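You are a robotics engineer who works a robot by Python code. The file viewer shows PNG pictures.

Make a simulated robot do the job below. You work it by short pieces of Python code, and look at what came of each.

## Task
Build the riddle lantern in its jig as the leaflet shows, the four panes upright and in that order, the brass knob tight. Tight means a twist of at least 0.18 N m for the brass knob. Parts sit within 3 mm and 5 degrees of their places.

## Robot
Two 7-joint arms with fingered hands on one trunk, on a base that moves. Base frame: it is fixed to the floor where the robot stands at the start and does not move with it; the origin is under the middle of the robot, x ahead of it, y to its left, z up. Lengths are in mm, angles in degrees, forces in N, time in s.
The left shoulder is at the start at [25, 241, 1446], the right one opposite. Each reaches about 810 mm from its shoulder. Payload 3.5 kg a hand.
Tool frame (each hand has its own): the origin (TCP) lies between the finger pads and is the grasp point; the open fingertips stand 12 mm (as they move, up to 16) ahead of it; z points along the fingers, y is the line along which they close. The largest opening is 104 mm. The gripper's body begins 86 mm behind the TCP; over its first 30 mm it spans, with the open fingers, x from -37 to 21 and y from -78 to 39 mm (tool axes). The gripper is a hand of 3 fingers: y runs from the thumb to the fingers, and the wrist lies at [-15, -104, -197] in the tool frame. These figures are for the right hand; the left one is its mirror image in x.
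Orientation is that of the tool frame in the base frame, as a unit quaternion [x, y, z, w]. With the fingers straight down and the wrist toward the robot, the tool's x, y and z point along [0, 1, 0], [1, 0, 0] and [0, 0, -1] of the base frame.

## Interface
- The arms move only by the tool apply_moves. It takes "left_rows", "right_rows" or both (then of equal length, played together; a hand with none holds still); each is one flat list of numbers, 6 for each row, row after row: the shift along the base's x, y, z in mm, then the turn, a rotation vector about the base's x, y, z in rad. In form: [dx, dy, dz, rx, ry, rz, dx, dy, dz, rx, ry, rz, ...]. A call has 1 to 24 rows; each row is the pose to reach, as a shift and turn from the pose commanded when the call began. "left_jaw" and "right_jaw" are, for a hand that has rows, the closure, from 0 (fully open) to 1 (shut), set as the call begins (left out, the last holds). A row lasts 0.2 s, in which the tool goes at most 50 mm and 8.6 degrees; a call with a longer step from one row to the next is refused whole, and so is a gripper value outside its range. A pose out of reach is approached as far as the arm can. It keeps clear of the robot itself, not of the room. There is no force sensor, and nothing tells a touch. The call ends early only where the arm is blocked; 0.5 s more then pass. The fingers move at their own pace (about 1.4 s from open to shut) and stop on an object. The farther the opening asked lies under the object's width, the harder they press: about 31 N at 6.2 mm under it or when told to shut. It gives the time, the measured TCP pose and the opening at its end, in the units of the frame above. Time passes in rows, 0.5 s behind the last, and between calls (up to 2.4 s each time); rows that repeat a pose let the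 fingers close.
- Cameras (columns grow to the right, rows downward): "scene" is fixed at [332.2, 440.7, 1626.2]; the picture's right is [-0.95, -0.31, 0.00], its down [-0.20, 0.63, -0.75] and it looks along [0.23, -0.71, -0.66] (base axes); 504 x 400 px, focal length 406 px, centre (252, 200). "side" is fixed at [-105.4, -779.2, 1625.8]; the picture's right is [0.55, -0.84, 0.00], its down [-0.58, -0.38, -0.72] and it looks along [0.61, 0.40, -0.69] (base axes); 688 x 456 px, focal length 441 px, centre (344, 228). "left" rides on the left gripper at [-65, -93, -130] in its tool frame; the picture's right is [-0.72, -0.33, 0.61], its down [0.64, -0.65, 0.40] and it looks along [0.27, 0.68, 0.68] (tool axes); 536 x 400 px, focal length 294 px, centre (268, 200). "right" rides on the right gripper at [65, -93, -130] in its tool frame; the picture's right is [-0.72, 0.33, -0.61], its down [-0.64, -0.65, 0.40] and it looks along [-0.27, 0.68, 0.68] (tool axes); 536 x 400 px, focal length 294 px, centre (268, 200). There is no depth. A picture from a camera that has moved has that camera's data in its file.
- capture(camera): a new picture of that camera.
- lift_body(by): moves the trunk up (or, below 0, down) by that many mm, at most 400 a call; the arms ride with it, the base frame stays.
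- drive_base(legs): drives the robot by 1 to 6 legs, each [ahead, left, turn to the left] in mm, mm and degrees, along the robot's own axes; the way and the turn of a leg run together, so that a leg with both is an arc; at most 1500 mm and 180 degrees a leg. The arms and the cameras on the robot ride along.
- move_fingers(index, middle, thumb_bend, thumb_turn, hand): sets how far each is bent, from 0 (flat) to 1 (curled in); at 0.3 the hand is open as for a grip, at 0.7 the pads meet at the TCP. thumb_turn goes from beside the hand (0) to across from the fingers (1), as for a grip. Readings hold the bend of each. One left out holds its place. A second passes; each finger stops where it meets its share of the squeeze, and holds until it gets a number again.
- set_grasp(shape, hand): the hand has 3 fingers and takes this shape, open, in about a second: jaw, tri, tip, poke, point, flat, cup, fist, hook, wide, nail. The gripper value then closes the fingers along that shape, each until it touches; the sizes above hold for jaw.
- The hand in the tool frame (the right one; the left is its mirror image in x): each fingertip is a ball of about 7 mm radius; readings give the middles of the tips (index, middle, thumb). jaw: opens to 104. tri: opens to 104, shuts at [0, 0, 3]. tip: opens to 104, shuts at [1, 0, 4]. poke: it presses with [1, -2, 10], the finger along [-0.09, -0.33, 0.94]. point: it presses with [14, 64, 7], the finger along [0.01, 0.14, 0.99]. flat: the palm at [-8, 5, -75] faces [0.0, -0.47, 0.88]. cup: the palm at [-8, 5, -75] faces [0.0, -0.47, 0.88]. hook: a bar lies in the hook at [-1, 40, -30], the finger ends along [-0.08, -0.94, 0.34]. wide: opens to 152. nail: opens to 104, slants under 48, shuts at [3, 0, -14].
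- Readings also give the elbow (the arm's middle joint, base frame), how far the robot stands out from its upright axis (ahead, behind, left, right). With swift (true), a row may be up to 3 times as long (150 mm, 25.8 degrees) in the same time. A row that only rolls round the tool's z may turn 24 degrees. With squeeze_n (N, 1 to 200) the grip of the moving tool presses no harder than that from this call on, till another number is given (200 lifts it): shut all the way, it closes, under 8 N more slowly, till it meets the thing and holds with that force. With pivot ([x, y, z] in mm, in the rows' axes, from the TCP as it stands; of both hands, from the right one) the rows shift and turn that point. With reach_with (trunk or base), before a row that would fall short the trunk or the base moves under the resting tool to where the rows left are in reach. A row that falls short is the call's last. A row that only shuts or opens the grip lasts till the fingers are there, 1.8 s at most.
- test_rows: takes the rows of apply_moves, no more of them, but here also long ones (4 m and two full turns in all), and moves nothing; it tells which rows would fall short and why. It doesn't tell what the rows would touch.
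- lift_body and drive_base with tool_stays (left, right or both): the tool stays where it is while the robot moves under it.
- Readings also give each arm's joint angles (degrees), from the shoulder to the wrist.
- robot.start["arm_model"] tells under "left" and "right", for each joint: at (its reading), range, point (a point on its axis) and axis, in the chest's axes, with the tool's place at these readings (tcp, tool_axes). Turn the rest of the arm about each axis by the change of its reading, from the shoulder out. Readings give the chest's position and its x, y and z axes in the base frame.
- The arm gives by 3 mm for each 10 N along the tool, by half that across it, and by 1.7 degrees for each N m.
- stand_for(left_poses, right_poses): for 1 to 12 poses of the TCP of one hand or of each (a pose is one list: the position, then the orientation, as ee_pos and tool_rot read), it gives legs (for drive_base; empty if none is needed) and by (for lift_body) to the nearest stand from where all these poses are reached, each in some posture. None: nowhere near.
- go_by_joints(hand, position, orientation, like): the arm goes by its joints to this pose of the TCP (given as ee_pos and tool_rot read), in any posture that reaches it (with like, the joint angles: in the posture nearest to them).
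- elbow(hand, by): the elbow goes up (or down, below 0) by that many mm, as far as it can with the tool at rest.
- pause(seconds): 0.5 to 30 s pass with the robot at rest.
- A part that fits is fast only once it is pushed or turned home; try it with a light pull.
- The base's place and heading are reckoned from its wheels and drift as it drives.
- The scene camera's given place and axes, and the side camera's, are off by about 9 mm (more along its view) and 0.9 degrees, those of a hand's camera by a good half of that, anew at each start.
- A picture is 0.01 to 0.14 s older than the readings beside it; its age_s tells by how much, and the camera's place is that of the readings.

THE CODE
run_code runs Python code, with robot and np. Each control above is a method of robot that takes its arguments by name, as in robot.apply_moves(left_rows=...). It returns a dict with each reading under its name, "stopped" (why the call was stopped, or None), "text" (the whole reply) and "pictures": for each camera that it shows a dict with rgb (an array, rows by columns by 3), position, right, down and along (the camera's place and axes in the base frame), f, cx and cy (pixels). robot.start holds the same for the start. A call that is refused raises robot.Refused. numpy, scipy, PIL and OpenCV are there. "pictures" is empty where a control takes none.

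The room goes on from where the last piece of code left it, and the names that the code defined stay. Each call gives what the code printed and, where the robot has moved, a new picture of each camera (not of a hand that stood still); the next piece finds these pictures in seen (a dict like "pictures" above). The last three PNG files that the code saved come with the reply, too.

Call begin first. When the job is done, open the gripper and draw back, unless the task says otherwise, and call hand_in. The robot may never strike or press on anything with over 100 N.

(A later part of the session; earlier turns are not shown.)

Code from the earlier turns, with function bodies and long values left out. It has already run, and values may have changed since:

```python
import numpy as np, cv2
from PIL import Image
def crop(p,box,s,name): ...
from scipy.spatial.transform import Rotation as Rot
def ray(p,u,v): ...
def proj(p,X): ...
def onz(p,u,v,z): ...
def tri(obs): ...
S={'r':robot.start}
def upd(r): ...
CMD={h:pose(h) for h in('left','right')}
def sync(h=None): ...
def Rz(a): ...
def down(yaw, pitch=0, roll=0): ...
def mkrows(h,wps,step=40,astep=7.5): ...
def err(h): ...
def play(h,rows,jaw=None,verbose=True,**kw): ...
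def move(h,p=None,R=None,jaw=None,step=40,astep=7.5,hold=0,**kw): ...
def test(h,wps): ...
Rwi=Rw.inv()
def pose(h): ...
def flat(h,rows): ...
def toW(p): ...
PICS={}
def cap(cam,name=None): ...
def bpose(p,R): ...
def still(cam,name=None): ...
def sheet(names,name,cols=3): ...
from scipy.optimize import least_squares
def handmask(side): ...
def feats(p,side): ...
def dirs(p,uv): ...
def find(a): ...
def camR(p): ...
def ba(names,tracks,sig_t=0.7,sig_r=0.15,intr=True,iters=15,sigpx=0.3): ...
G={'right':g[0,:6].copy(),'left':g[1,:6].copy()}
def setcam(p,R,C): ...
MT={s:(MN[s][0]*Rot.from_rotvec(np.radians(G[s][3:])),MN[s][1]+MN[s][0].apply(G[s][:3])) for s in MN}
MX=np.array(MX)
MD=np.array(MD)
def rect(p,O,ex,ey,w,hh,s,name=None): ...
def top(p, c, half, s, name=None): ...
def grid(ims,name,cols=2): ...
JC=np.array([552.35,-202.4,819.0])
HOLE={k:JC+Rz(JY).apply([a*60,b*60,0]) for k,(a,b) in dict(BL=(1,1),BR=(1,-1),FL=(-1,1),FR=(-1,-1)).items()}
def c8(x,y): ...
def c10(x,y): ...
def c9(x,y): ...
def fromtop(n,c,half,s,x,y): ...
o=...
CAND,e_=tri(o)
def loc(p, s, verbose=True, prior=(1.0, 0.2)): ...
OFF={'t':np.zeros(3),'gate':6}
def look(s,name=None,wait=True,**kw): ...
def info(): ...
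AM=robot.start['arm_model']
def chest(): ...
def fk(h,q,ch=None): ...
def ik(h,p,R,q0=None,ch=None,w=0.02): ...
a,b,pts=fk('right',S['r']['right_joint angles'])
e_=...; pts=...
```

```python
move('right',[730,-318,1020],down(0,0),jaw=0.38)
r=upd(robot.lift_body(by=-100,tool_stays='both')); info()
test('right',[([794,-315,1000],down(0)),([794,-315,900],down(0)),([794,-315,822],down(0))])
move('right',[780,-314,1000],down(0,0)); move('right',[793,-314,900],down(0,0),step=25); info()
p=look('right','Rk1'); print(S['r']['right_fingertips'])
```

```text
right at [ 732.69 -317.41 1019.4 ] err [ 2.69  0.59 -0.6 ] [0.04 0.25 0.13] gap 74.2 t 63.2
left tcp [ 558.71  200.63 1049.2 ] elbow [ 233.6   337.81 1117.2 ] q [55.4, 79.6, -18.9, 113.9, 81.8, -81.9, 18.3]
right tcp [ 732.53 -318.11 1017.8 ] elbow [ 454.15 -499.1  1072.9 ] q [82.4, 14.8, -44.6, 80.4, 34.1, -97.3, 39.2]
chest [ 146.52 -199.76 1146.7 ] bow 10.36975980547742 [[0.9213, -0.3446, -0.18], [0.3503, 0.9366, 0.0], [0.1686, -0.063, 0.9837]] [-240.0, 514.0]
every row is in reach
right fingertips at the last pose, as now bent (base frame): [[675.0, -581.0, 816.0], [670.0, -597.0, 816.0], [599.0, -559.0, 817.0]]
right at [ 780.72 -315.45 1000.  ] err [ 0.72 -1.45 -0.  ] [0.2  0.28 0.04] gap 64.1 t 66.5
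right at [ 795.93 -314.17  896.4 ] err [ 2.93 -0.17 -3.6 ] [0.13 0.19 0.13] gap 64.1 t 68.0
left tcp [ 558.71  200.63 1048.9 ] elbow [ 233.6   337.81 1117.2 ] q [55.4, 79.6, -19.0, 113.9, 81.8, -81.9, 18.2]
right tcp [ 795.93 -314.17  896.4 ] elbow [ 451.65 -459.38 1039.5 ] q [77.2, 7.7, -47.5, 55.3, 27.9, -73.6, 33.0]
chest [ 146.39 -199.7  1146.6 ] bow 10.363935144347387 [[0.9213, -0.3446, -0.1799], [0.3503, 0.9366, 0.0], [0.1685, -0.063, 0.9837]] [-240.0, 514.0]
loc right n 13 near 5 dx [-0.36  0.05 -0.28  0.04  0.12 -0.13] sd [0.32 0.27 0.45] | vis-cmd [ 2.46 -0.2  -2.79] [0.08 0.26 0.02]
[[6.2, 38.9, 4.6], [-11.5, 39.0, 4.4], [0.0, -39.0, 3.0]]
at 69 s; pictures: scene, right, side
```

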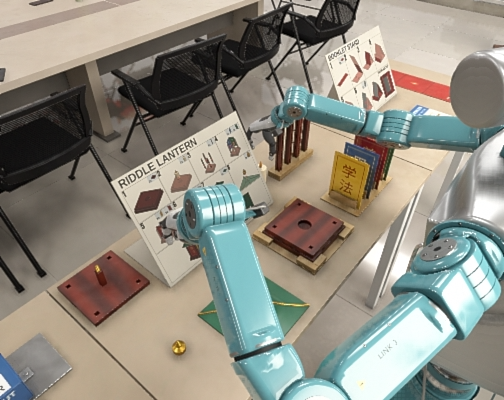

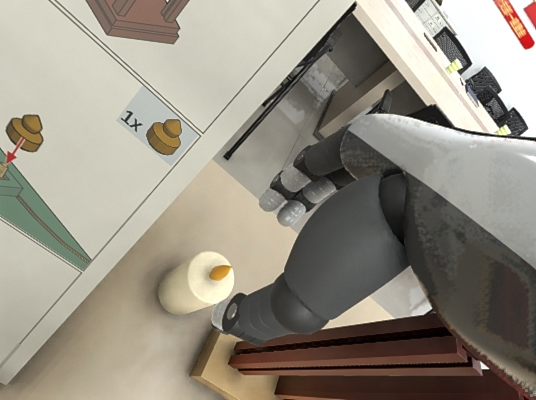

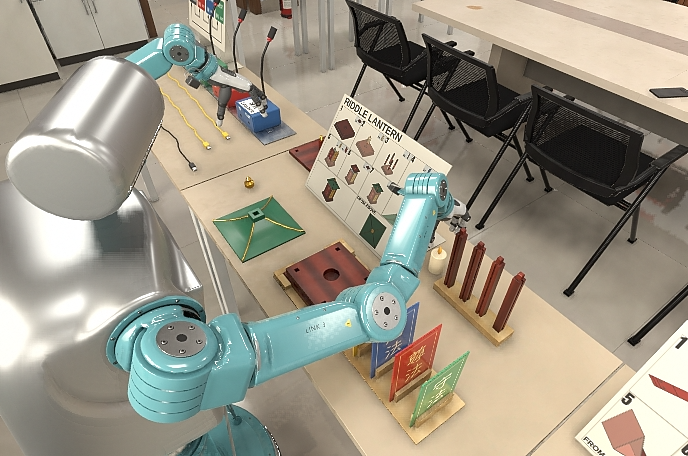

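```python
def overlay(p,segs,box,s,name=None,col=(0,255,255),base=None):
    im=np.array(Image.fromarray(p['rgb']).crop(box).resize((int((box[2]-box[0])*s),int((box[3]-box[1])*s)),Image.BICUBIC)) if base is None else base
    for sg in segs:
        uv=(proj(p,np.array(sg,float))-box[:2])*s-0.5
        cv2.polylines(im,[np.round(uv*16).astype(np.int32)],False,col,1,cv2.LINE_AA,4)
    if name: Image.fromarray(im).save(name)
    return im
def circ(c,r,n=48): 
    a=np.linspace(0,2*np.pi,n+1); return np.array(c)+r*np.stack([np.cos(a),np.sin(a),0*a],1)
def goto(h,p,R=None,**kw):
    # aim so that the measured pose ends at p (uses the present offset between reading and command)
    R=CMD[h][1] if R is None else R
    return move(h,np.array(p,float)-err(h)[0],R,**kw)
overlay(p,[circ(CAND,18.2),circ(CAND-[0,0,57],18.2)],(140,230,260,330),7,'a.png')
r=upd(robot.elbow(hand='right',by=40)); info()
goto('right',[794.5,-313.8,860],step=20); info()
goto('right',[794.5,-313.8,823],step=15); info()
```

```text
left tcp [ 558.83  200.57 1048.7 ] elbow [ 233.08  336.34 1115.3 ] q [55.6, 79.6, -18.9, 113.9, 81.9, -82.2, 18.3]
right tcp [ 795.41 -312.76  897.5 ] elbow [ 461.49 -483.25 1078.1 ] q [86.6, 13.1, -70.6, 55.4, 45.6, -67.0, 42.8]
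chest [ 147.  -199.9 1145.6] bow 10.445490284652902 [[0.9211, -0.3445, -0.1813], [0.3503, 0.9366, 0.0], [0.1699, -0.0635, 0.9834]] [-240.0, 514.0]
right at [ 794.01 -315.31  859.  ] err [ 1.91 -0.27 -3.5 ] [0.13 0.19 0.04] gap 64.1 t 70.6
left tcp [ 558.74  200.54 1048.8 ] elbow [ 233.08  336.34 1115.3 ] q [55.6, 79.5, -18.9, 113.9, 81.9, -82.2, 18.3]
right tcp [ 794.01 -315.31  859.  ] elbow [ 453.21 -480.78 1058.9 ] q [82.9, 12.8, -71.0, 54.2, 43.2, -63.3, 43.6]
chest [ 146.87 -199.84 1145.7 ] bow 10.43966420972955 [[0.9211, -0.3445, -0.1812], [0.3503, 0.9366, 0.0], [0.1697, -0.0634, 0.9835]] [-240.0, 514.0]
right at [ 794.18 -312.9   825.6 ] err [ 1.59  0.64 -0.9 ] [0.04 0.25 0.04] gap 64.1 t 71.5
left tcp [ 558.83  200.57 1048.7 ] elbow [ 233.08  336.34 1115.3 ] q [55.6, 79.5, -18.9, 113.9, 81.9, -82.2, 18.3]
right tcp [ 794.18 -312.9   825.6 ] elbow [ 452.17 -474.55 1046.3 ] q [80.1, 11.0, -71.5, 50.2, 41.3, -59.1, 43.5]
chest [ 146.96 -199.8  1145.7 ] bow 10.445490284652902 [[0.9211, -0.3445, -0.1813], [0.3503, 0.9366, 0.0], [0.1698, -0.0635, 0.9834]] [-240.0, 514.0]
at 72 s; pictures: scene, right, side, a.png
```

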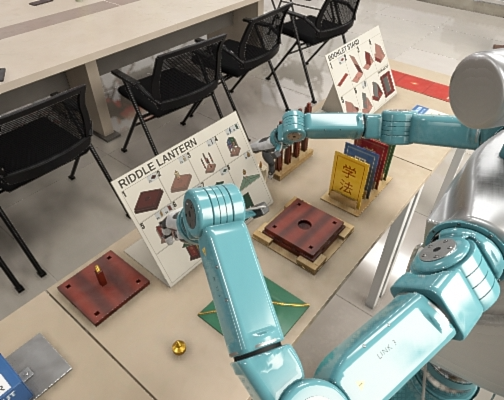

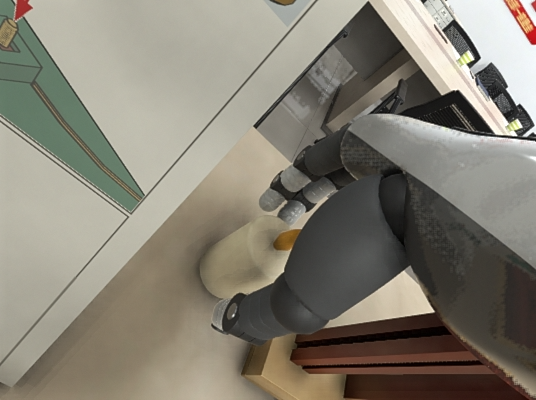

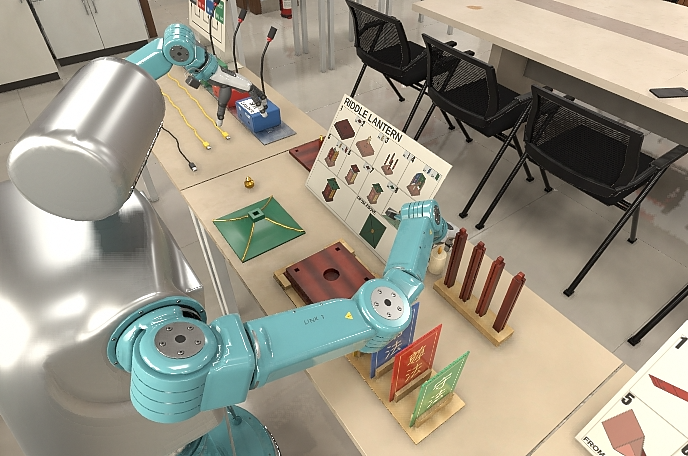

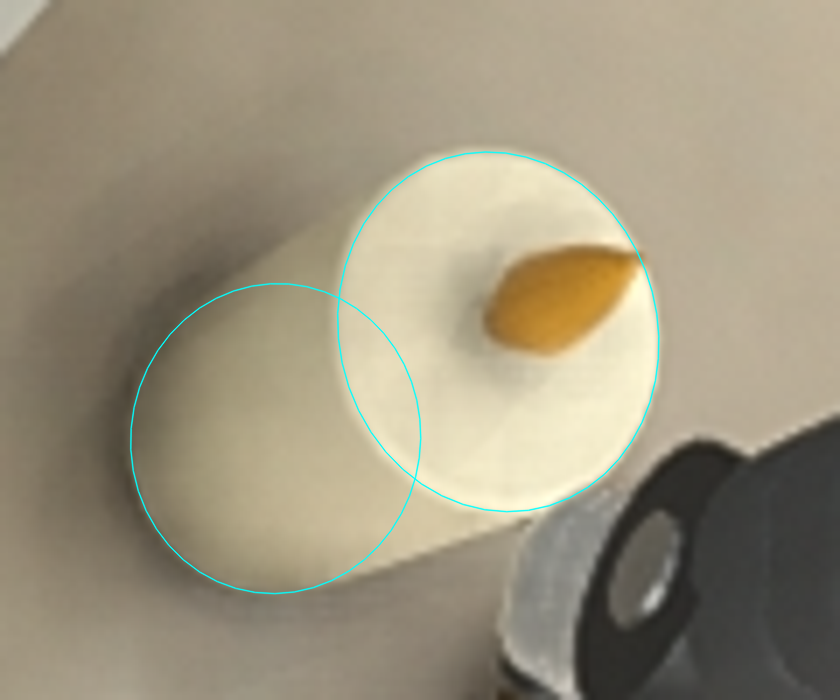

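```python
def rel(h,d,**kw): return move(h,CMD[h][0]+np.array(d,float),**kw)
def grip(h,jaw,n=2,**kw):
    r=play(h,[CMD[h]]*n,jaw,**kw); print('tips',r[h+'_fingertips'],r[h+'_bend']); return r
rel('right',[0,-0.5,-4])
r=grip('right',1.0,n=6,squeeze_n=12)
p=look('right','Rk2')
rel('right',[0,0,30],step=10); print(S['r']['right_fingertips'])
```

```text
right at [ 795.87 -314.29  820.  ] err [ 3.28 -0.26 -2.5 ] [0.04 0.25 0.04] gap 64.1 t 72.0
right at [ 795.87 -314.29  819.6 ] err [ 3.28 -0.26 -2.9 ] [0.13 0.19 0.04] gap 29.8 t 74.8
tips [[6.3, 20.4, 4.4], [-11.4, 21.3, 4.1], [0.6, -24.2, 2.9]] [0.6, 0.6, 0.56, 1.0]
loc right n 4 near 1 dx [-0.54  0.25 -0.28 -0.01 -0.06  0.03] sd [0.48 0.29 0.82] | vis-cmd [ 2.85  0.55 -1.83] [ 0.03  0.2  -0.02]
right at [ 794.28 -314.03  851.2 ] err [ 1.69  0.   -1.3 ] [0.13 0.19 0.04] gap 29.8 t 76.3
[[6.3, 20.4, 4.4], [-11.4, 21.3, 4.1], [0.6, -24.2, 2.9]]
at 76 s; pictures: scene, right, side
```

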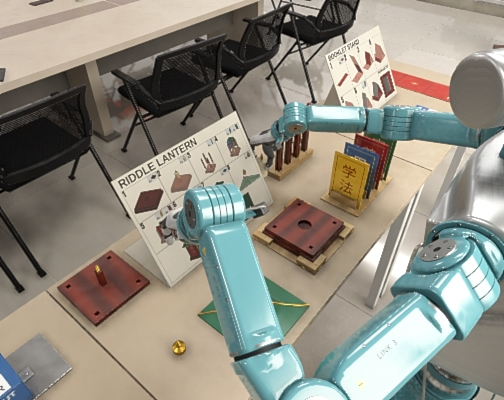

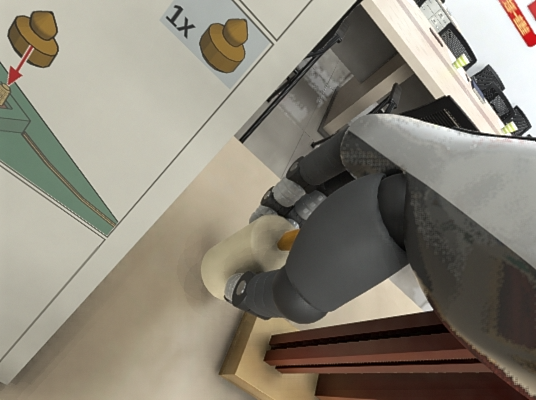

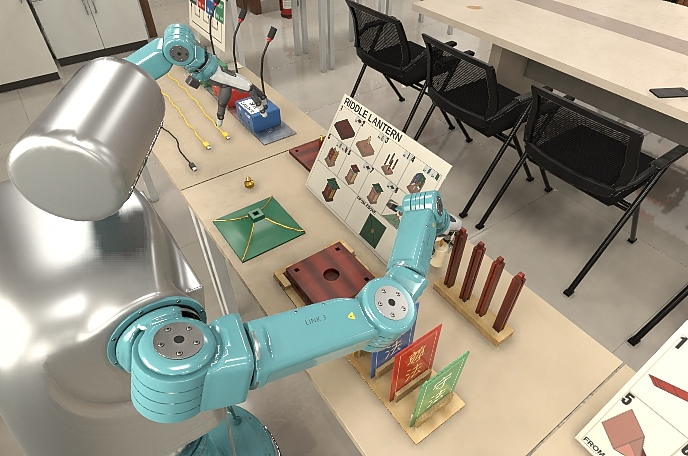

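```python
move('right',[780,-314,930],step=25)
move('right',[700,-305,950],step=25); info()
r=upd(robot.lift_body(by=130,tool_stays='both')); info()
move('right',[600,-230,930],step=30)
goto('right',[553.5,-201,885],step=25); info()
move('left',[520,-20,960],down(-30)); info()
pr=look('right','Rk3'); pl=look('left','Lk3')
```

```text
right at [ 783.96 -314.99  926.6 ] err [ 3.96 -0.99 -3.4 ] [0.13 0.19 0.04] gap 29.8 t 77.8
right at [ 702.53 -306.87  948.7 ] err [ 2.53 -1.87 -1.3 ] [0.07 0.09 0.04] gap 29.8 t 79.0
left tcp [ 559.14  200.9  1049.3 ] elbow [ 231.03  332.38 1117.  ] q [55.3, 79.6, -19.0, 113.9, 81.8, -81.9, 18.2]
right tcp [ 702.53 -306.87  948.7 ] elbow [ 444.08 -546.59 1078.1 ] q [85.5, 25.4, -68.5, 90.9, 44.6, -85.6, 58.2]
chest [ 147.92 -199.23 1146.7 ] bow 10.363935144347387 [[0.9214, -0.3446, -0.1799], [0.3503, 0.9366, 0.0], [0.1685, -0.0631, 0.9837]] [-240.0, 514.0]
left tcp [ 559.72  201.65 1047.6 ] elbow [ 198.39  331.23 1214.7 ] q [36.5, 76.1, -29.1, 109.4, 69.5, -61.6, 17.7]
right tcp [ 700.95 -306.06  946.2 ] elbow [ 400.7  -518.02 1163.9 ] q [71.1, 20.2, -76.5, 72.9, 37.5, -65.8, 57.4]
chest [ 110.17 -199.83 1276.8 ] bow 4.490856356660252 [[0.9338, -0.3492, -0.0783], [0.3503, 0.9366, 0.0], [0.0733, -0.0274, 0.9969]] [-370.0, 384.0]
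right at [ 601.66 -230.43  926.3 ] err [ 1.66 -0.43 -3.7 ] [0.07 0.09 0.04] gap 29.8 t 83.0
right at [ 553.28 -201.05  887.1 ] err [ 1.44 -0.48 -1.6 ] [0.13 0.19 0.04] gap 29.8 t 84.0
left tcp [ 559.63  200.44 1049.4 ] elbow [ 198.69  327.82 1216.8 ] q [36.4, 76.2, -29.1, 109.4, 69.5, -61.5, 17.7]
right tcp [ 553.28 -201.05  887.1 ] elbow [ 377.23 -485.03 1103.9 ] q [58.8, 13.9, -84.2, 94.8, 19.0, -83.0, 81.6]
chest [ 109.93 -199.49 1276.7 ] bow 4.4563738325519555 [[0.9338, -0.3493, -0.0777], [0.3503, 0.9366, -0.0001], [0.0728, -0.0272, 0.997]] [-370.0, 384.0]
left at [518.91 -19.98 959.8 ] err [-1.09  0.02 -0.2 ] [ 0.01  0.16 -0.34] gap 103.7 t 85.9
left tcp [518.91 -19.98 959.8 ] elbow [ 262.23  253.08 1105.8 ] q [36.6, 49.2, -44.9, 122.7, 43.0, -70.2, 25.7]
right tcp [ 553.35 -200.38  885.9 ] elbow [ 377.23 -485.03 1103.9 ] q [58.9, 13.9, -84.1, 94.7, 19.1, -82.9, 81.5]
chest [ 109.99 -199.36 1276.7 ] bow 4.46212080724727 [[0.9338, -0.3492, -0.0778], [0.3503, 0.9366, -0.0002], [0.0729, -0.0271, 0.997]] [-370.0, 384.0]
loc right n 138 near 129 dx [-0.12 -0.5   1.24 -0.1   0.03  0.07] sd [0.14 0.15 0.13] | vis-cmd [ 2.19 -0.45 -1.65] [0.03 0.27 0.03]
loc left n 120 near 112 dx [-0.95  1.08 -0.3   0.03 -0.13  0.05] sd [0.17 0.21 0.16] | vis-cmd [-0.71  0.55 -1.66] [ 0.1   0.16 -0.29]
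at 87 s; pictures: scene, right, left, side
```

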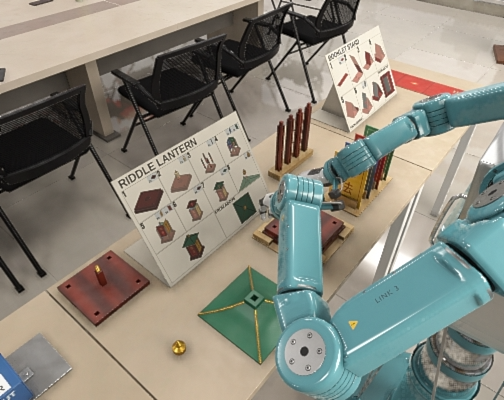

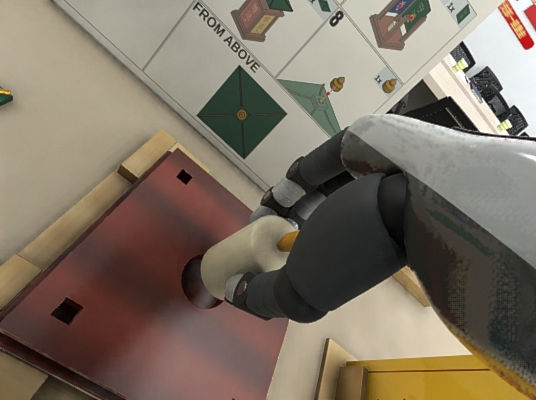

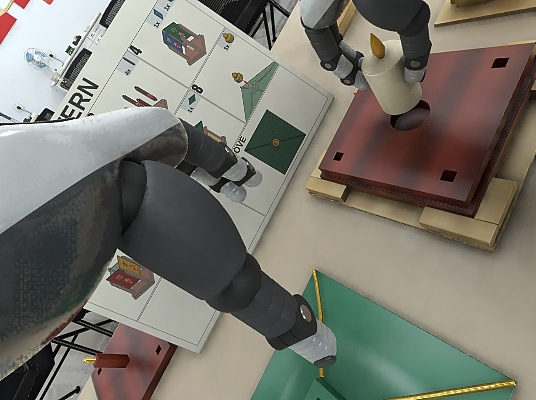

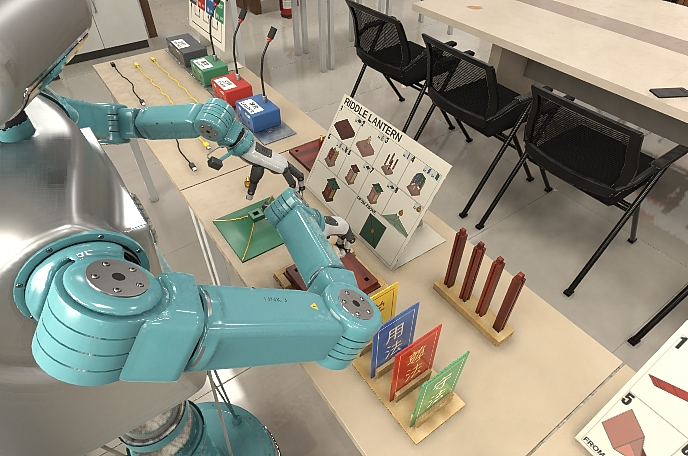

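```python
t2,R2=PICS['Rk2']['vt']; t3,R3=pr['vt']
ct=R2.inv().apply(CAND-t2); cb=R2.inv().apply(CAND-[0,0,57]-t2); print(ct,cb)
T=t3+R3.apply(ct);B=t3+R3.apply(cb);print(T,B,JC)
im=overlay(pr,[circ(T,18.2),circ(B,18.2),circ(JC,19.5)],(170,200,310,325),7,'a.png')
im=overlay(pl,[circ(T,18.2),circ(B,18.2),circ(JC,19.5)],(340,20,450,145),7,'b.png')
```

```text
[ -1.97  -0.95 -16.33] [-2.01 -0.76 40.67]
[ 553.16 -203.    903.39] [ 553.09 -203.    846.39] [ 552.35 -202.4   819.  ]
at 87 s; pictures: a.png, b.png
```

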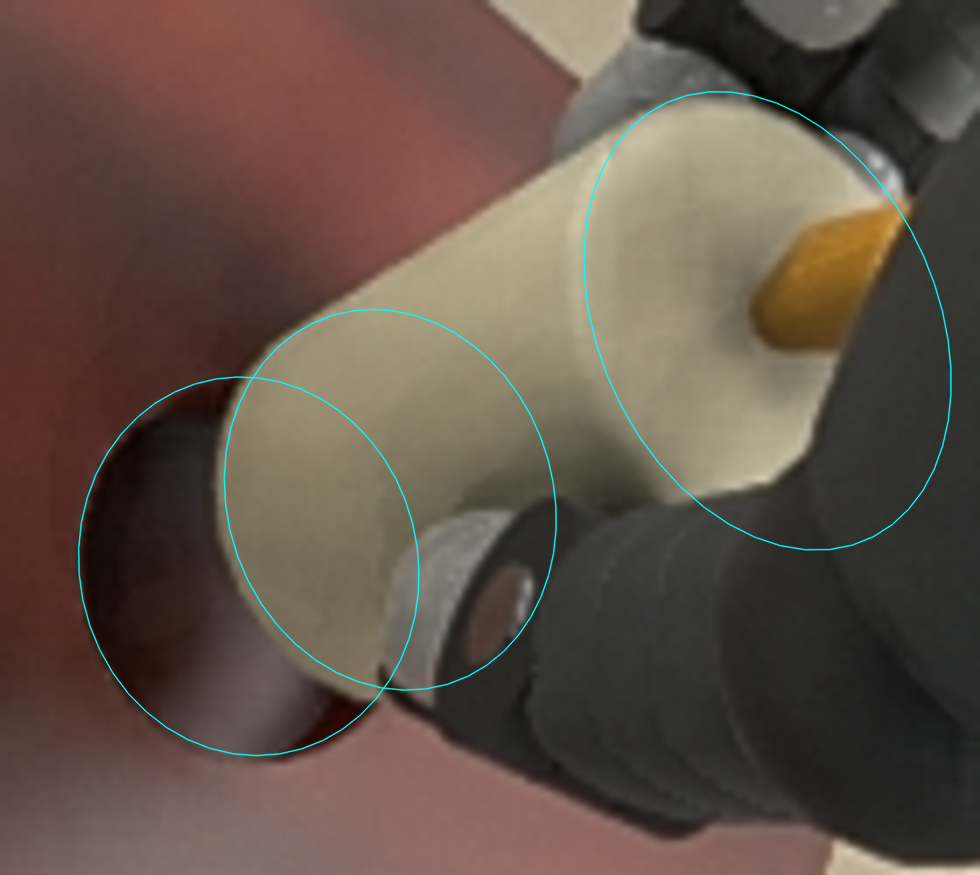

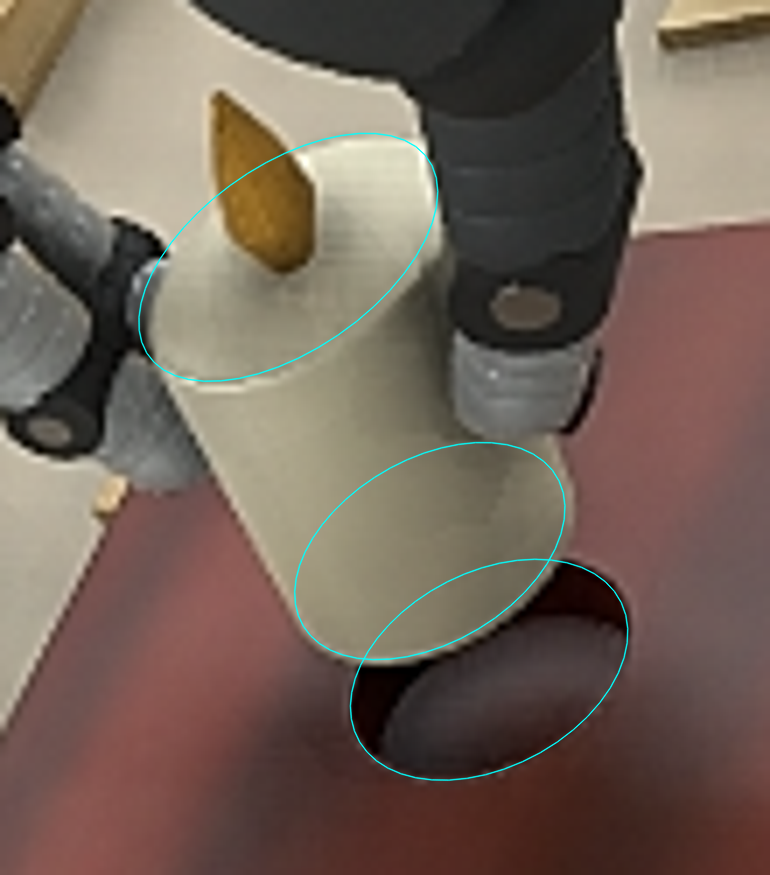

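```python
ct=ct+[0.3,-0.7,0.6]; cb=cb+[0.3,-0.7,0.6]
rel('right',[0,0.3,-23],step=10)
pr=look('right'); t3,R3=pr['vt']; B=t3+R3.apply(cb); print(B)
d=JC-B; d[2]=0
if np.linalg.norm(d)>0.5:
    rel('right',d); pr=look('right'); t3,R3=pr['vt']; B=t3+R3.apply(cb); print(B)
rel('right',[0,0,813-B[2]],step=4)
pr=look('right'); t3,R3=pr['vt']; B=t3+R3.apply(cb);T=t3+R3.apply(ct); print(B)
pl=look('left',wait=False)
im=overlay(pl,[circ(T,18.2),circ(JC,19.5)],(350,40,460,145),7,'b.png')
```

```text
right at [ 553.74 -200.56  863.5 ] err [ 1.9  -0.29 -2.2 ] [0.13 0.19 0.04] gap 29.7 t 88.0
loc right n 86 near 83 dx [-0.81 -0.2   0.83 -0.11 -0.07 -0.07] sd [0.2  0.21 0.17] | vis-cmd [ 2.2   0.11 -1.44] [-0.02  0.24 -0.03]
[ 552.41 -201.88  823.  ]
right at [ 553.58 -200.41  863.5 ] err [ 1.79  0.38 -2.2 ] [0.13 0.19 0.04] gap 29.8 t 88.8
loc right n 82 near 76 dx [-0.68 -0.27  0.88 -0.12 -0.06 -0.05] sd [0.2  0.18 0.15] | vis-cmd [ 2.41  0.45 -1.39] [-0.03  0.25 -0.02]
[ 552.56 -202.06  823.05]
right at [ 553.66 -200.91  853.4 ] err [ 1.87 -0.13 -2.25] [0.04 0.25 0.04] gap 29.8 t 90.2
loc right n 67 near 63 dx [-0.25  0.16  0.48 -0.05 -0.07 -0.08] sd [0.15 0.18 0.15] | vis-cmd [ 2.03  0.03 -1.48] [-0.    0.25 -0.  ]
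[ 552.18 -202.46  812.91]
loc left n 125 near 115 dx [-0.92  1.1  -0.38  0.02 -0.14  0.04] sd [0.17 0.21 0.15] | vis-cmd [-0.69  0.61 -1.72] [ 0.09  0.15 -0.31]
at 91 s; pictures: scene, right, side, b.png
```

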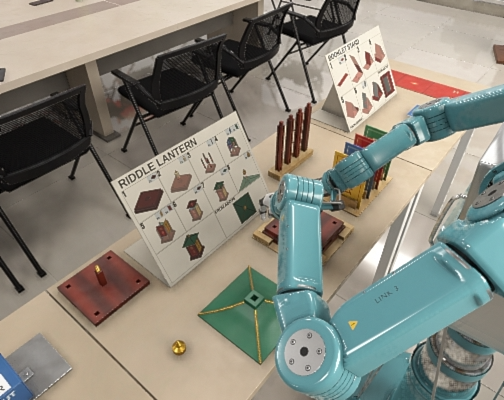

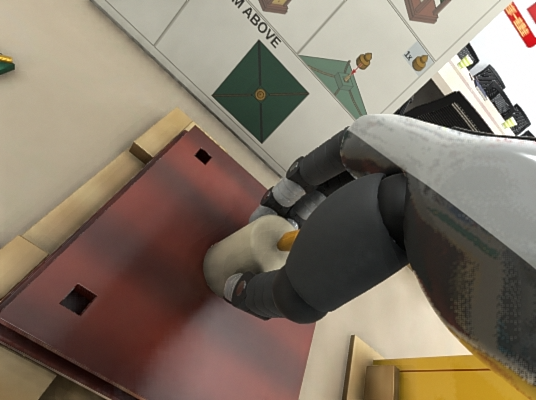

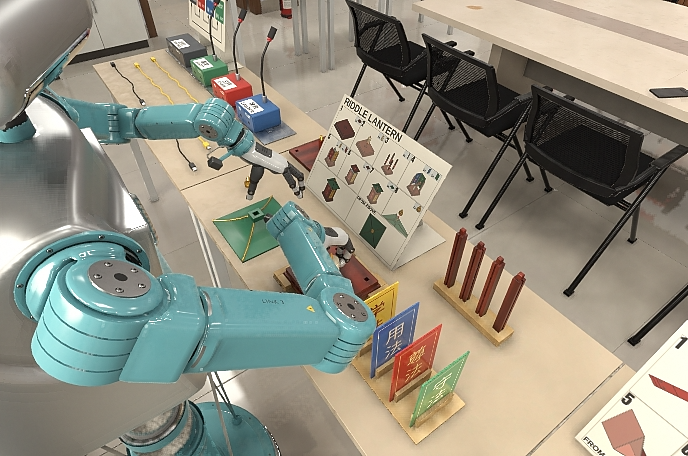

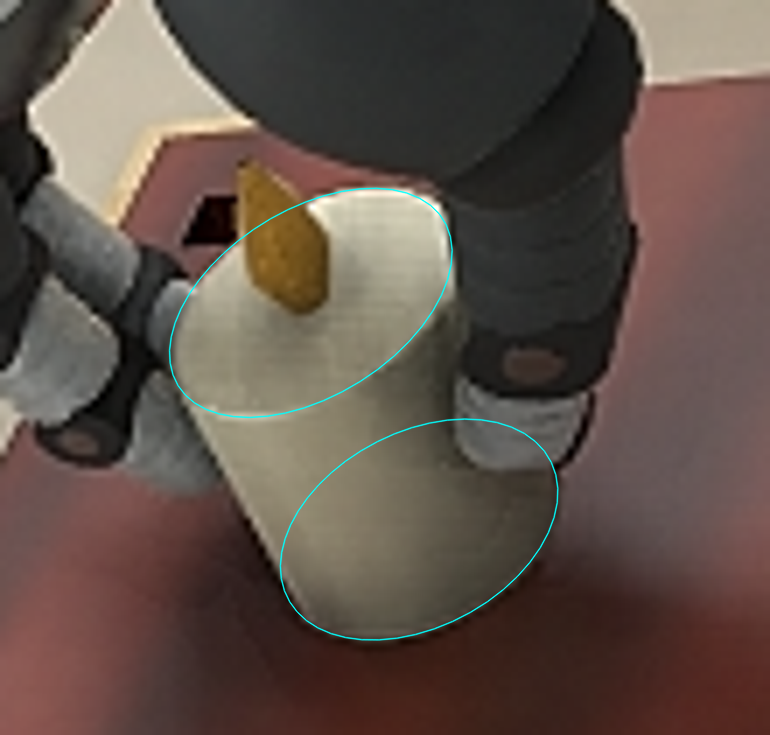

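```python
for i in range(5):
    rel('right',[0,0,-2],verbose=False)
    pr=look('right'); t3,R3=pr['vt']; B=t3+R3.apply(cb); print(B)
    if (t3-CMD['right'][0])[2]>0.2: break
T=t3+R3.apply(ct)
pl=look('left',wait=False)
im=overlay(pl,[circ(T,18.2),circ(JC,19.5)],(350,40,460,145),7,'b.png')
```

```text
loc right n 62 near 59 dx [ 0.    1.38 -0.64 -0.04  0.05  0.07] sd [0.22 0.25 0.2 ] | vis-cmd [ 1.69  0.01 -1.3 ] [0.04 0.28 0.03]
[ 551.82 -202.46  811.1 ]
loc right n 62 near 57 dx [-1.02 -0.09 -0.15 -0.07  0.09  0.  ] sd [0.24 0.24 0.19] | vis-cmd [ 2.45 -0.69 -1.56] [ 0.    0.28 -0.01]
[ 552.58 -203.18  808.83]
loc right n 71 near 66 dx [-1.42  0.85 -0.28 -0.   -0.01 -0.02] sd [0.22 0.18 0.15] | vis-cmd [ 1.9   0.05 -1.32] [ 0.01  0.23 -0.  ]
[ 552.06 -202.43  807.07]
loc right n 69 near 66 dx [-0.08  0.32  0.14 -0.11 -0.   -0.07] sd [0.23 0.21 0.17] | vis-cmd [ 2.4  -0.49 -0.72] [0.04 0.22 0.03]
[ 552.57 -202.95  805.67]
loc right n 58 near 53 dx [ 0.27 -0.92  0.49 -0.08  0.06 -0.13] sd [0.27 0.22 0.19] | vis-cmd [ 1.79 -0.2   0.98] [ 0.05  0.12 -0.03]
[ 552.02 -202.66  805.37]
loc left n 132 near 122 dx [-0.99  0.92 -0.16  0.05 -0.11  0.07] sd [0.16 0.19 0.13] | vis-cmd [-1.01  0.48 -1.45] [ 0.12  0.18 -0.28]
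at 96 s; pictures: scene, right, side, b.png
```

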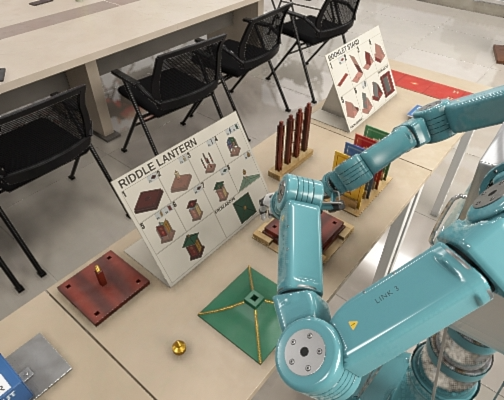

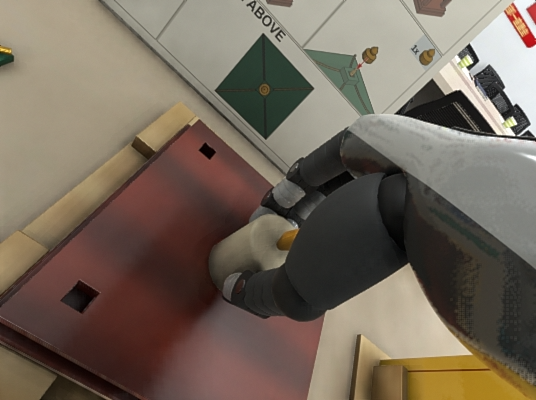

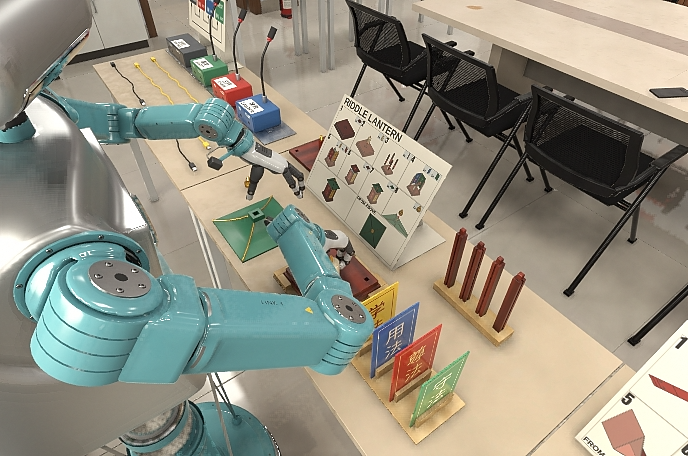

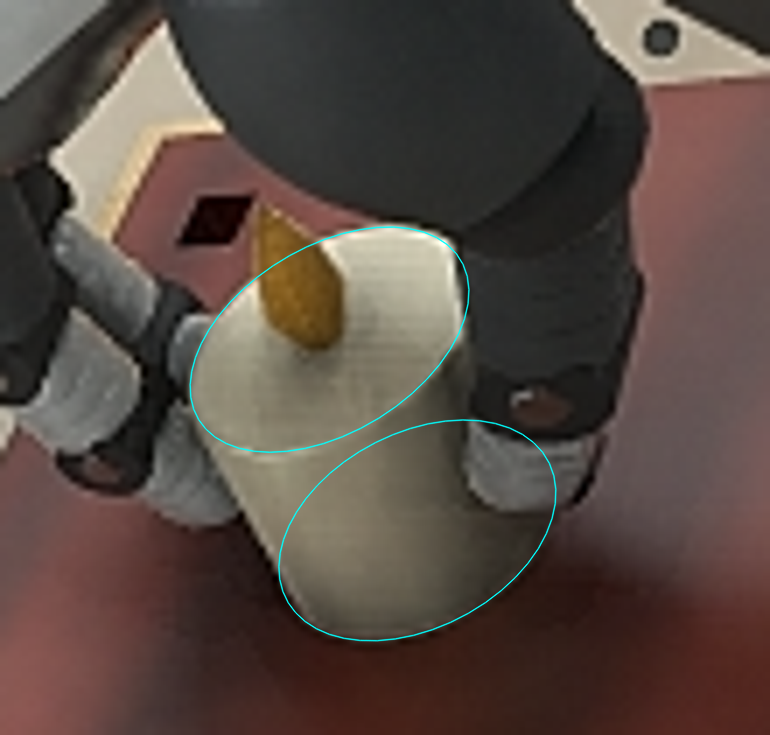

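```python
rel('right',[0,0,2],verbose=False)
grip('right',0.5,n=3)
rel('right',[0,0,70],step=20)
move('right',[600,-290,1040],step=35); info()
q0=np.array(S['r']['right_joint angles'])
for k,ys in(('FR',(-30,-60,-90)),('FR',(30,60,90)),('BL',(30,60,90)),('FL',(30,60,90))):
    q=q0
    for y in ys:
        q,e_,pts=ik('right',HOLE[k]+[0,0,150],down(y),q)
    print(k,y,q,round(e_,1),pts[3])
test('right',[([491,-261,1050],down(0)),([491,-261,1050],down(-90)),([491,-261,960],down(-90))])
test('right',[([613,-143,1050],down(0)),([613,-143,1050],down(90)),([613,-143,960],down(90))])
test('right',[([769,-380,1050],down(0)),([769,-380,940],down(0)),([769,-530,940],down(0)),([769,-530,1130],down(0))])
```

```text
right at [ 556.42 -201.16  843.4 ] err [ 4.63 -0.38 -4.25] [0.13 0.19 0.04] gap 51.6 t 98.0
tips [[6.6, 33.2, 3.9], [-11.2, 33.3, 4.2], [0.4, -34.1, 3.1]] [0.5, 0.5, 0.5, 1.0]
right at [ 553.27 -201.59  916.5 ] err [ 1.48 -0.8  -1.15] [0.13 0.19 0.04] gap 51.6 t 99.3
right at [ 601.49 -290.24 1038.8 ] err [ 1.49 -0.24 -1.2 ] [0.2  0.28 0.04] gap 51.6 t 100.9
left tcp [518.62 -19.76 959.4 ] elbow [ 261.19  256.75 1106.3 ] q [36.5, 49.3, -44.8, 122.7, 43.1, -70.1, 25.8]
right tcp [ 601.49 -290.24 1038.8 ] elbow [ 389.56 -560.36 1179.5 ] q [72.7, 28.0, -70.7, 106.3, 38.9, -90.6, 68.7]
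chest [ 111.1  -199.48 1276.6 ] bow 4.479362001472244 [[0.9338, -0.3492, -0.0781], [0.3503, 0.9366, -0.0001], [0.0732, -0.0272, 0.9969]] [-370.0, 384.0]
FR -90 [  88.01    1.58 -103.04   83.16   81.58 -113.    170.  ] 16.0 [ 430.25 -420.9  1234.57]
FR 90 [ 66.18  37.83 -74.34 105.22  86.01 -60.51 -30.69] 0.0 [ 358.67 -603.6  1160.95]
BL 90 [ 70.57   2.06 -64.18  53.17  83.78 -68.44 -50.13] 0.0 [ 412.11 -425.57 1163.98]
FL 90 [ 68.32  17.26 -77.13  93.88  77.38 -60.62 -20.19] 0.0 [ 399.29 -503.32 1150.18]
every row is in reach
right fingertips at the last pose, as now bent (base frame): [[365.0, -450.0, 953.0], [349.0, -444.0, 953.0], [383.0, -385.0, 955.0]]
every row is in reach
right fingertips at the last pose, as now bent (base frame): [[532.0, -316.0, 953.0], [548.0, -322.0, 953.0], [515.0, -381.0, 955.0]]
every row is in reach
right fingertips at the last pose, as now bent (base frame): [[571.0, -772.0, 1123.0], [565.0, -788.0, 1123.0], [506.0, -754.0, 1125.0]]
at 101 s; pictures: scene, right, side
```

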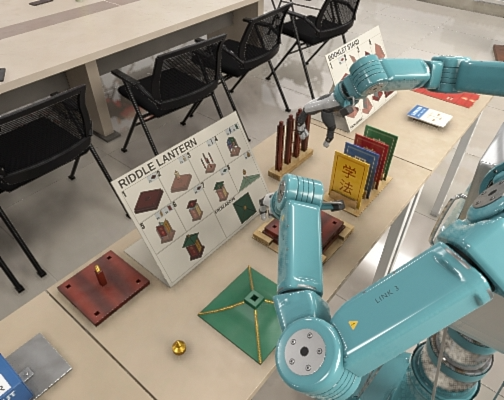

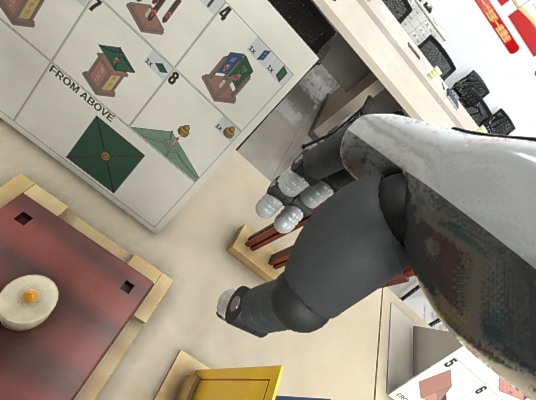

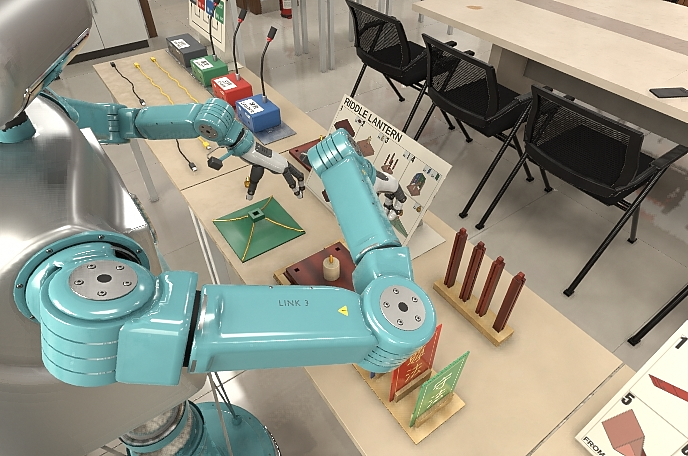

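```python
BIAS={'right':(np.array([2.0,0,-1.4]),Rot.from_rotvec(np.radians([0,0.25,0]))),'left':(np.array([-0.7,0.5,-1.5]),Rot.from_rotvec(np.radians([0.1,0.15,-0.3])))}
def setbias(h,p):
    BIAS[h]=(p['vt'][0]-CMD[h][0],p['vt'][1]*CMD[h][1].inv())
def vgo(h,p,R,**kw):
    return move(h,np.array(p,float)-BIAS[h][0],BIAS[h][1].inv()*R,**kw)
POST=[np.array([769.8,-380.5,969]),np.array([769.0,-430.4,969]),np.array([768.2,-480.2,969]),np.array([767.4,-530.1,969])]
def box(w,d,z0,z1,c=(0,0)):
    cs=[np.array([c[0]+a*w/2,c[1]+b*d/2]) for a,b in((1,1),(-1,1),(-1,-1),(1,-1))]
    sg=[]
    for i in range(4):
        a,b=cs[i],cs[(i+1)%4]
        sg+=[[np.r_[a,z0],np.r_[b,z0]],[np.r_[a,z1],np.r_[b,z1]],[np.r_[a,z0],np.r_[a,z1]]]
    return np.array(sg)
def xf(sg,t,R): return (R.apply(np.asarray(sg).reshape(-1,3))+t).reshape(np.asarray(sg).shape)
postm=np.concatenate([box(18,18,-166,0),box(10,10,0,15)])
vgo('right',[769.8,-378.5,1030],down(-0.9),jaw=0.5)
pr=look('right','Rp1a'); setbias('right',pr)
overlay(pr,np.concatenate([xf(postm,P_,Rz(-0.9)) for P_ in POST[:2]]),(100,220,300,370),6,'a.png')
vgo('right',[769.8,-378.5,945],down(-0.9),step=20)
pr=look('right','Rp1b'); print(pr['vt'][0]); info()
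```

```text
right at [ 766.82 -378.76 1028.4 ] err [-0.98 -0.26 -3.  ] [0.13 0.44 0.43] gap 51.6 t 102.3
loc right n 44 near 22 dx [-1.13 -0.74 -0.46  0.   -0.02  0.02] sd [0.22 0.26 0.26] | vis-cmd [-0.79  0.09 -2.22] [-0.05  0.26  0.44]
right at [ 772.35 -377.56  944.  ] err [ 1.76  1.02 -3.22] [0.02 0.35 0.39] gap 51.6 t 104.2
loc right n 23 near 4 dx [-0.47 -0.4  -0.9   0.13 -0.12 -0.03] sd [0.42 0.39 0.62] | vis-cmd [ 1.    0.45 -2.5 ] [-0.06  0.2   0.38]
[ 771.6  -378.14  944.72]
left tcp [518.65 -19.86 959.5 ] elbow [ 261.62  257.87 1107.4 ] q [36.5, 49.3, -44.8, 122.8, 43.1, -70.1, 25.8]
right tcp [ 772.16 -377.63  944.4 ] elbow [ 412.15 -498.61 1177.5 ] q [73.2, 16.0, -70.1, 46.5, 44.9, -53.9, 36.4]
chest [ 111.04 -199.61 1276.5 ] bow 4.485109156456519 [[0.9338, -0.3493, -0.0782], [0.3503, 0.9366, 0.0], [0.0732, -0.0274, 0.9969]] [-370.0, 384.0]
at 105 s; pictures: scene, right, side, a.png
```

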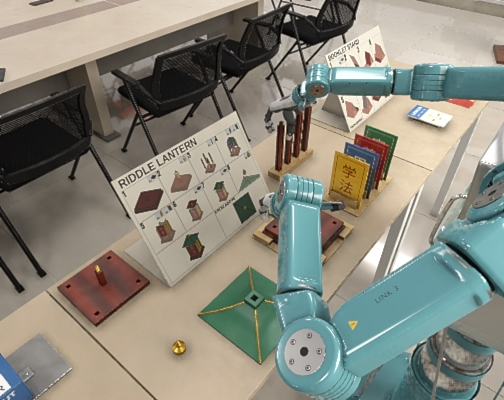

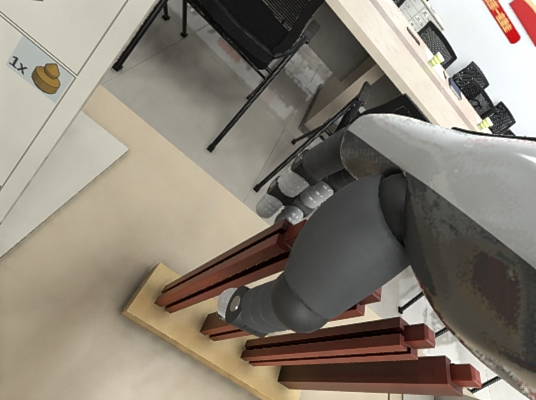

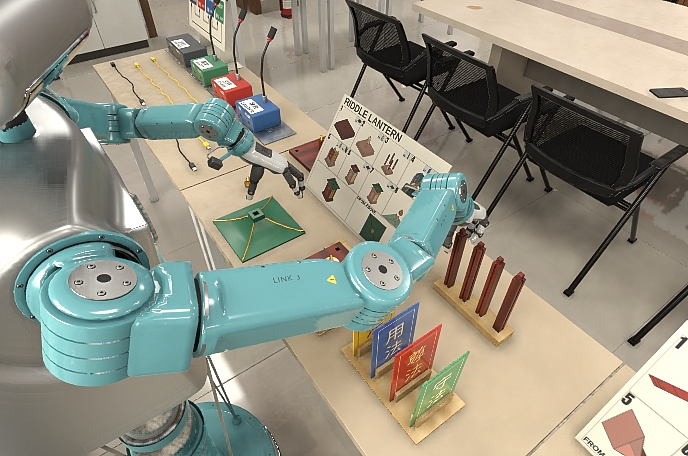

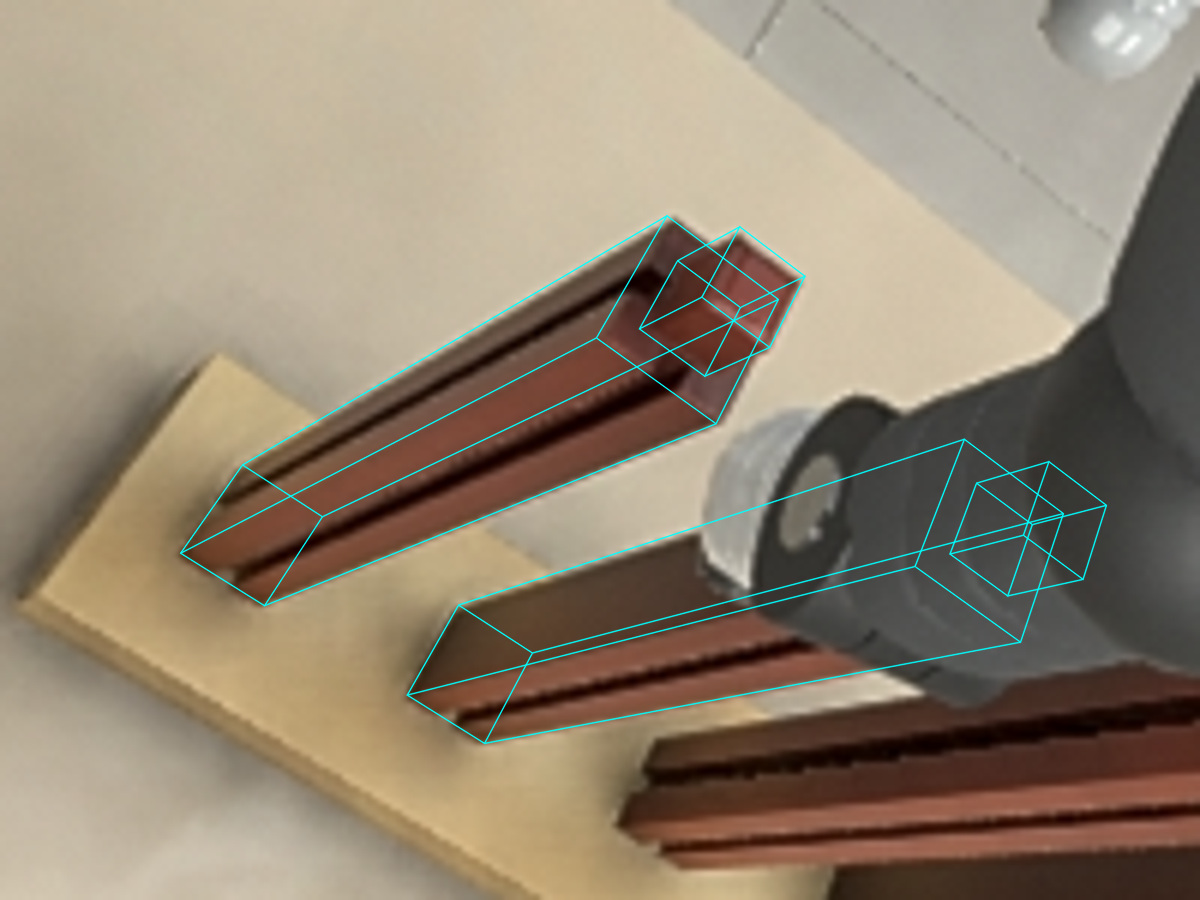

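```python
setbias('right',pr)
vgo('right',[770.0,-378.5,945],down(-0.9))
grip('right',0.72,n=2)
grip('right',1.0,n=5,squeeze_n=25)
pr=look('right','Rp1c'); print(pr['vt'][0])
overlay(pr,xf(postm,POST[0],Rz(-0.9)),(140,190,330,330),6,'a.png')
rel('right',[0,0,12],step=3)
pr=look('right','Rp1d'); print(pr['vt'][0])
```

```text
right at [ 769.92 -379.64  945.6 ] err [ 0.92 -0.69 -1.9 ] [0.04 0.13 0.34] gap 51.6 t 105.2
right at [ 769.98 -379.51  945.5 ] err [ 0.98 -0.56 -2.  ] [0.04 0.13 0.34] gap 30.5 t 106.8
tips [[6.5, 21.7, 4.5], [-11.2, 22.9, 3.4], [-0.7, -21.6, 3.1]] [0.59, 0.59, 0.58, 1.0]
right at [ 770.07 -379.47  945.4 ] err [ 1.08 -0.53 -2.1 ] [0.04 0.13 0.34] gap 10.3 t 108.6
tips [[8.7, 9.8, 3.3], [-9.9, 10.1, 4.6], [0.2, -13.3, 1.6]] [0.69, 0.68, 0.64, 1.0]
loc right n 22 near 2 dx [-1.17  0.54 -0.23  0.1  -0.1  -0.01] sd [0.48 0.45 0.69] | vis-cmd [ 1.3  -0.32 -3.  ] [-0.05  0.05  0.34]
[ 770.29 -379.26  944.5 ]
right at [ 771.48 -378.1   958.  ] err [ 2.48  0.85 -1.5 ] [-0.1  -0.06  0.34] gap 10.2 t 110.3
loc right n 18 near 3 dx [-0.33  0.32 -0.39 -0.02  0.07 -0.01] sd [0.44 0.42 0.67] | vis-cmd [ 0.73 -0.25 -1.23] [-0.12  0.08  0.33]
[ 769.72 -379.19  958.27]
at 111 s; pictures: scene, right, side, a.png
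```

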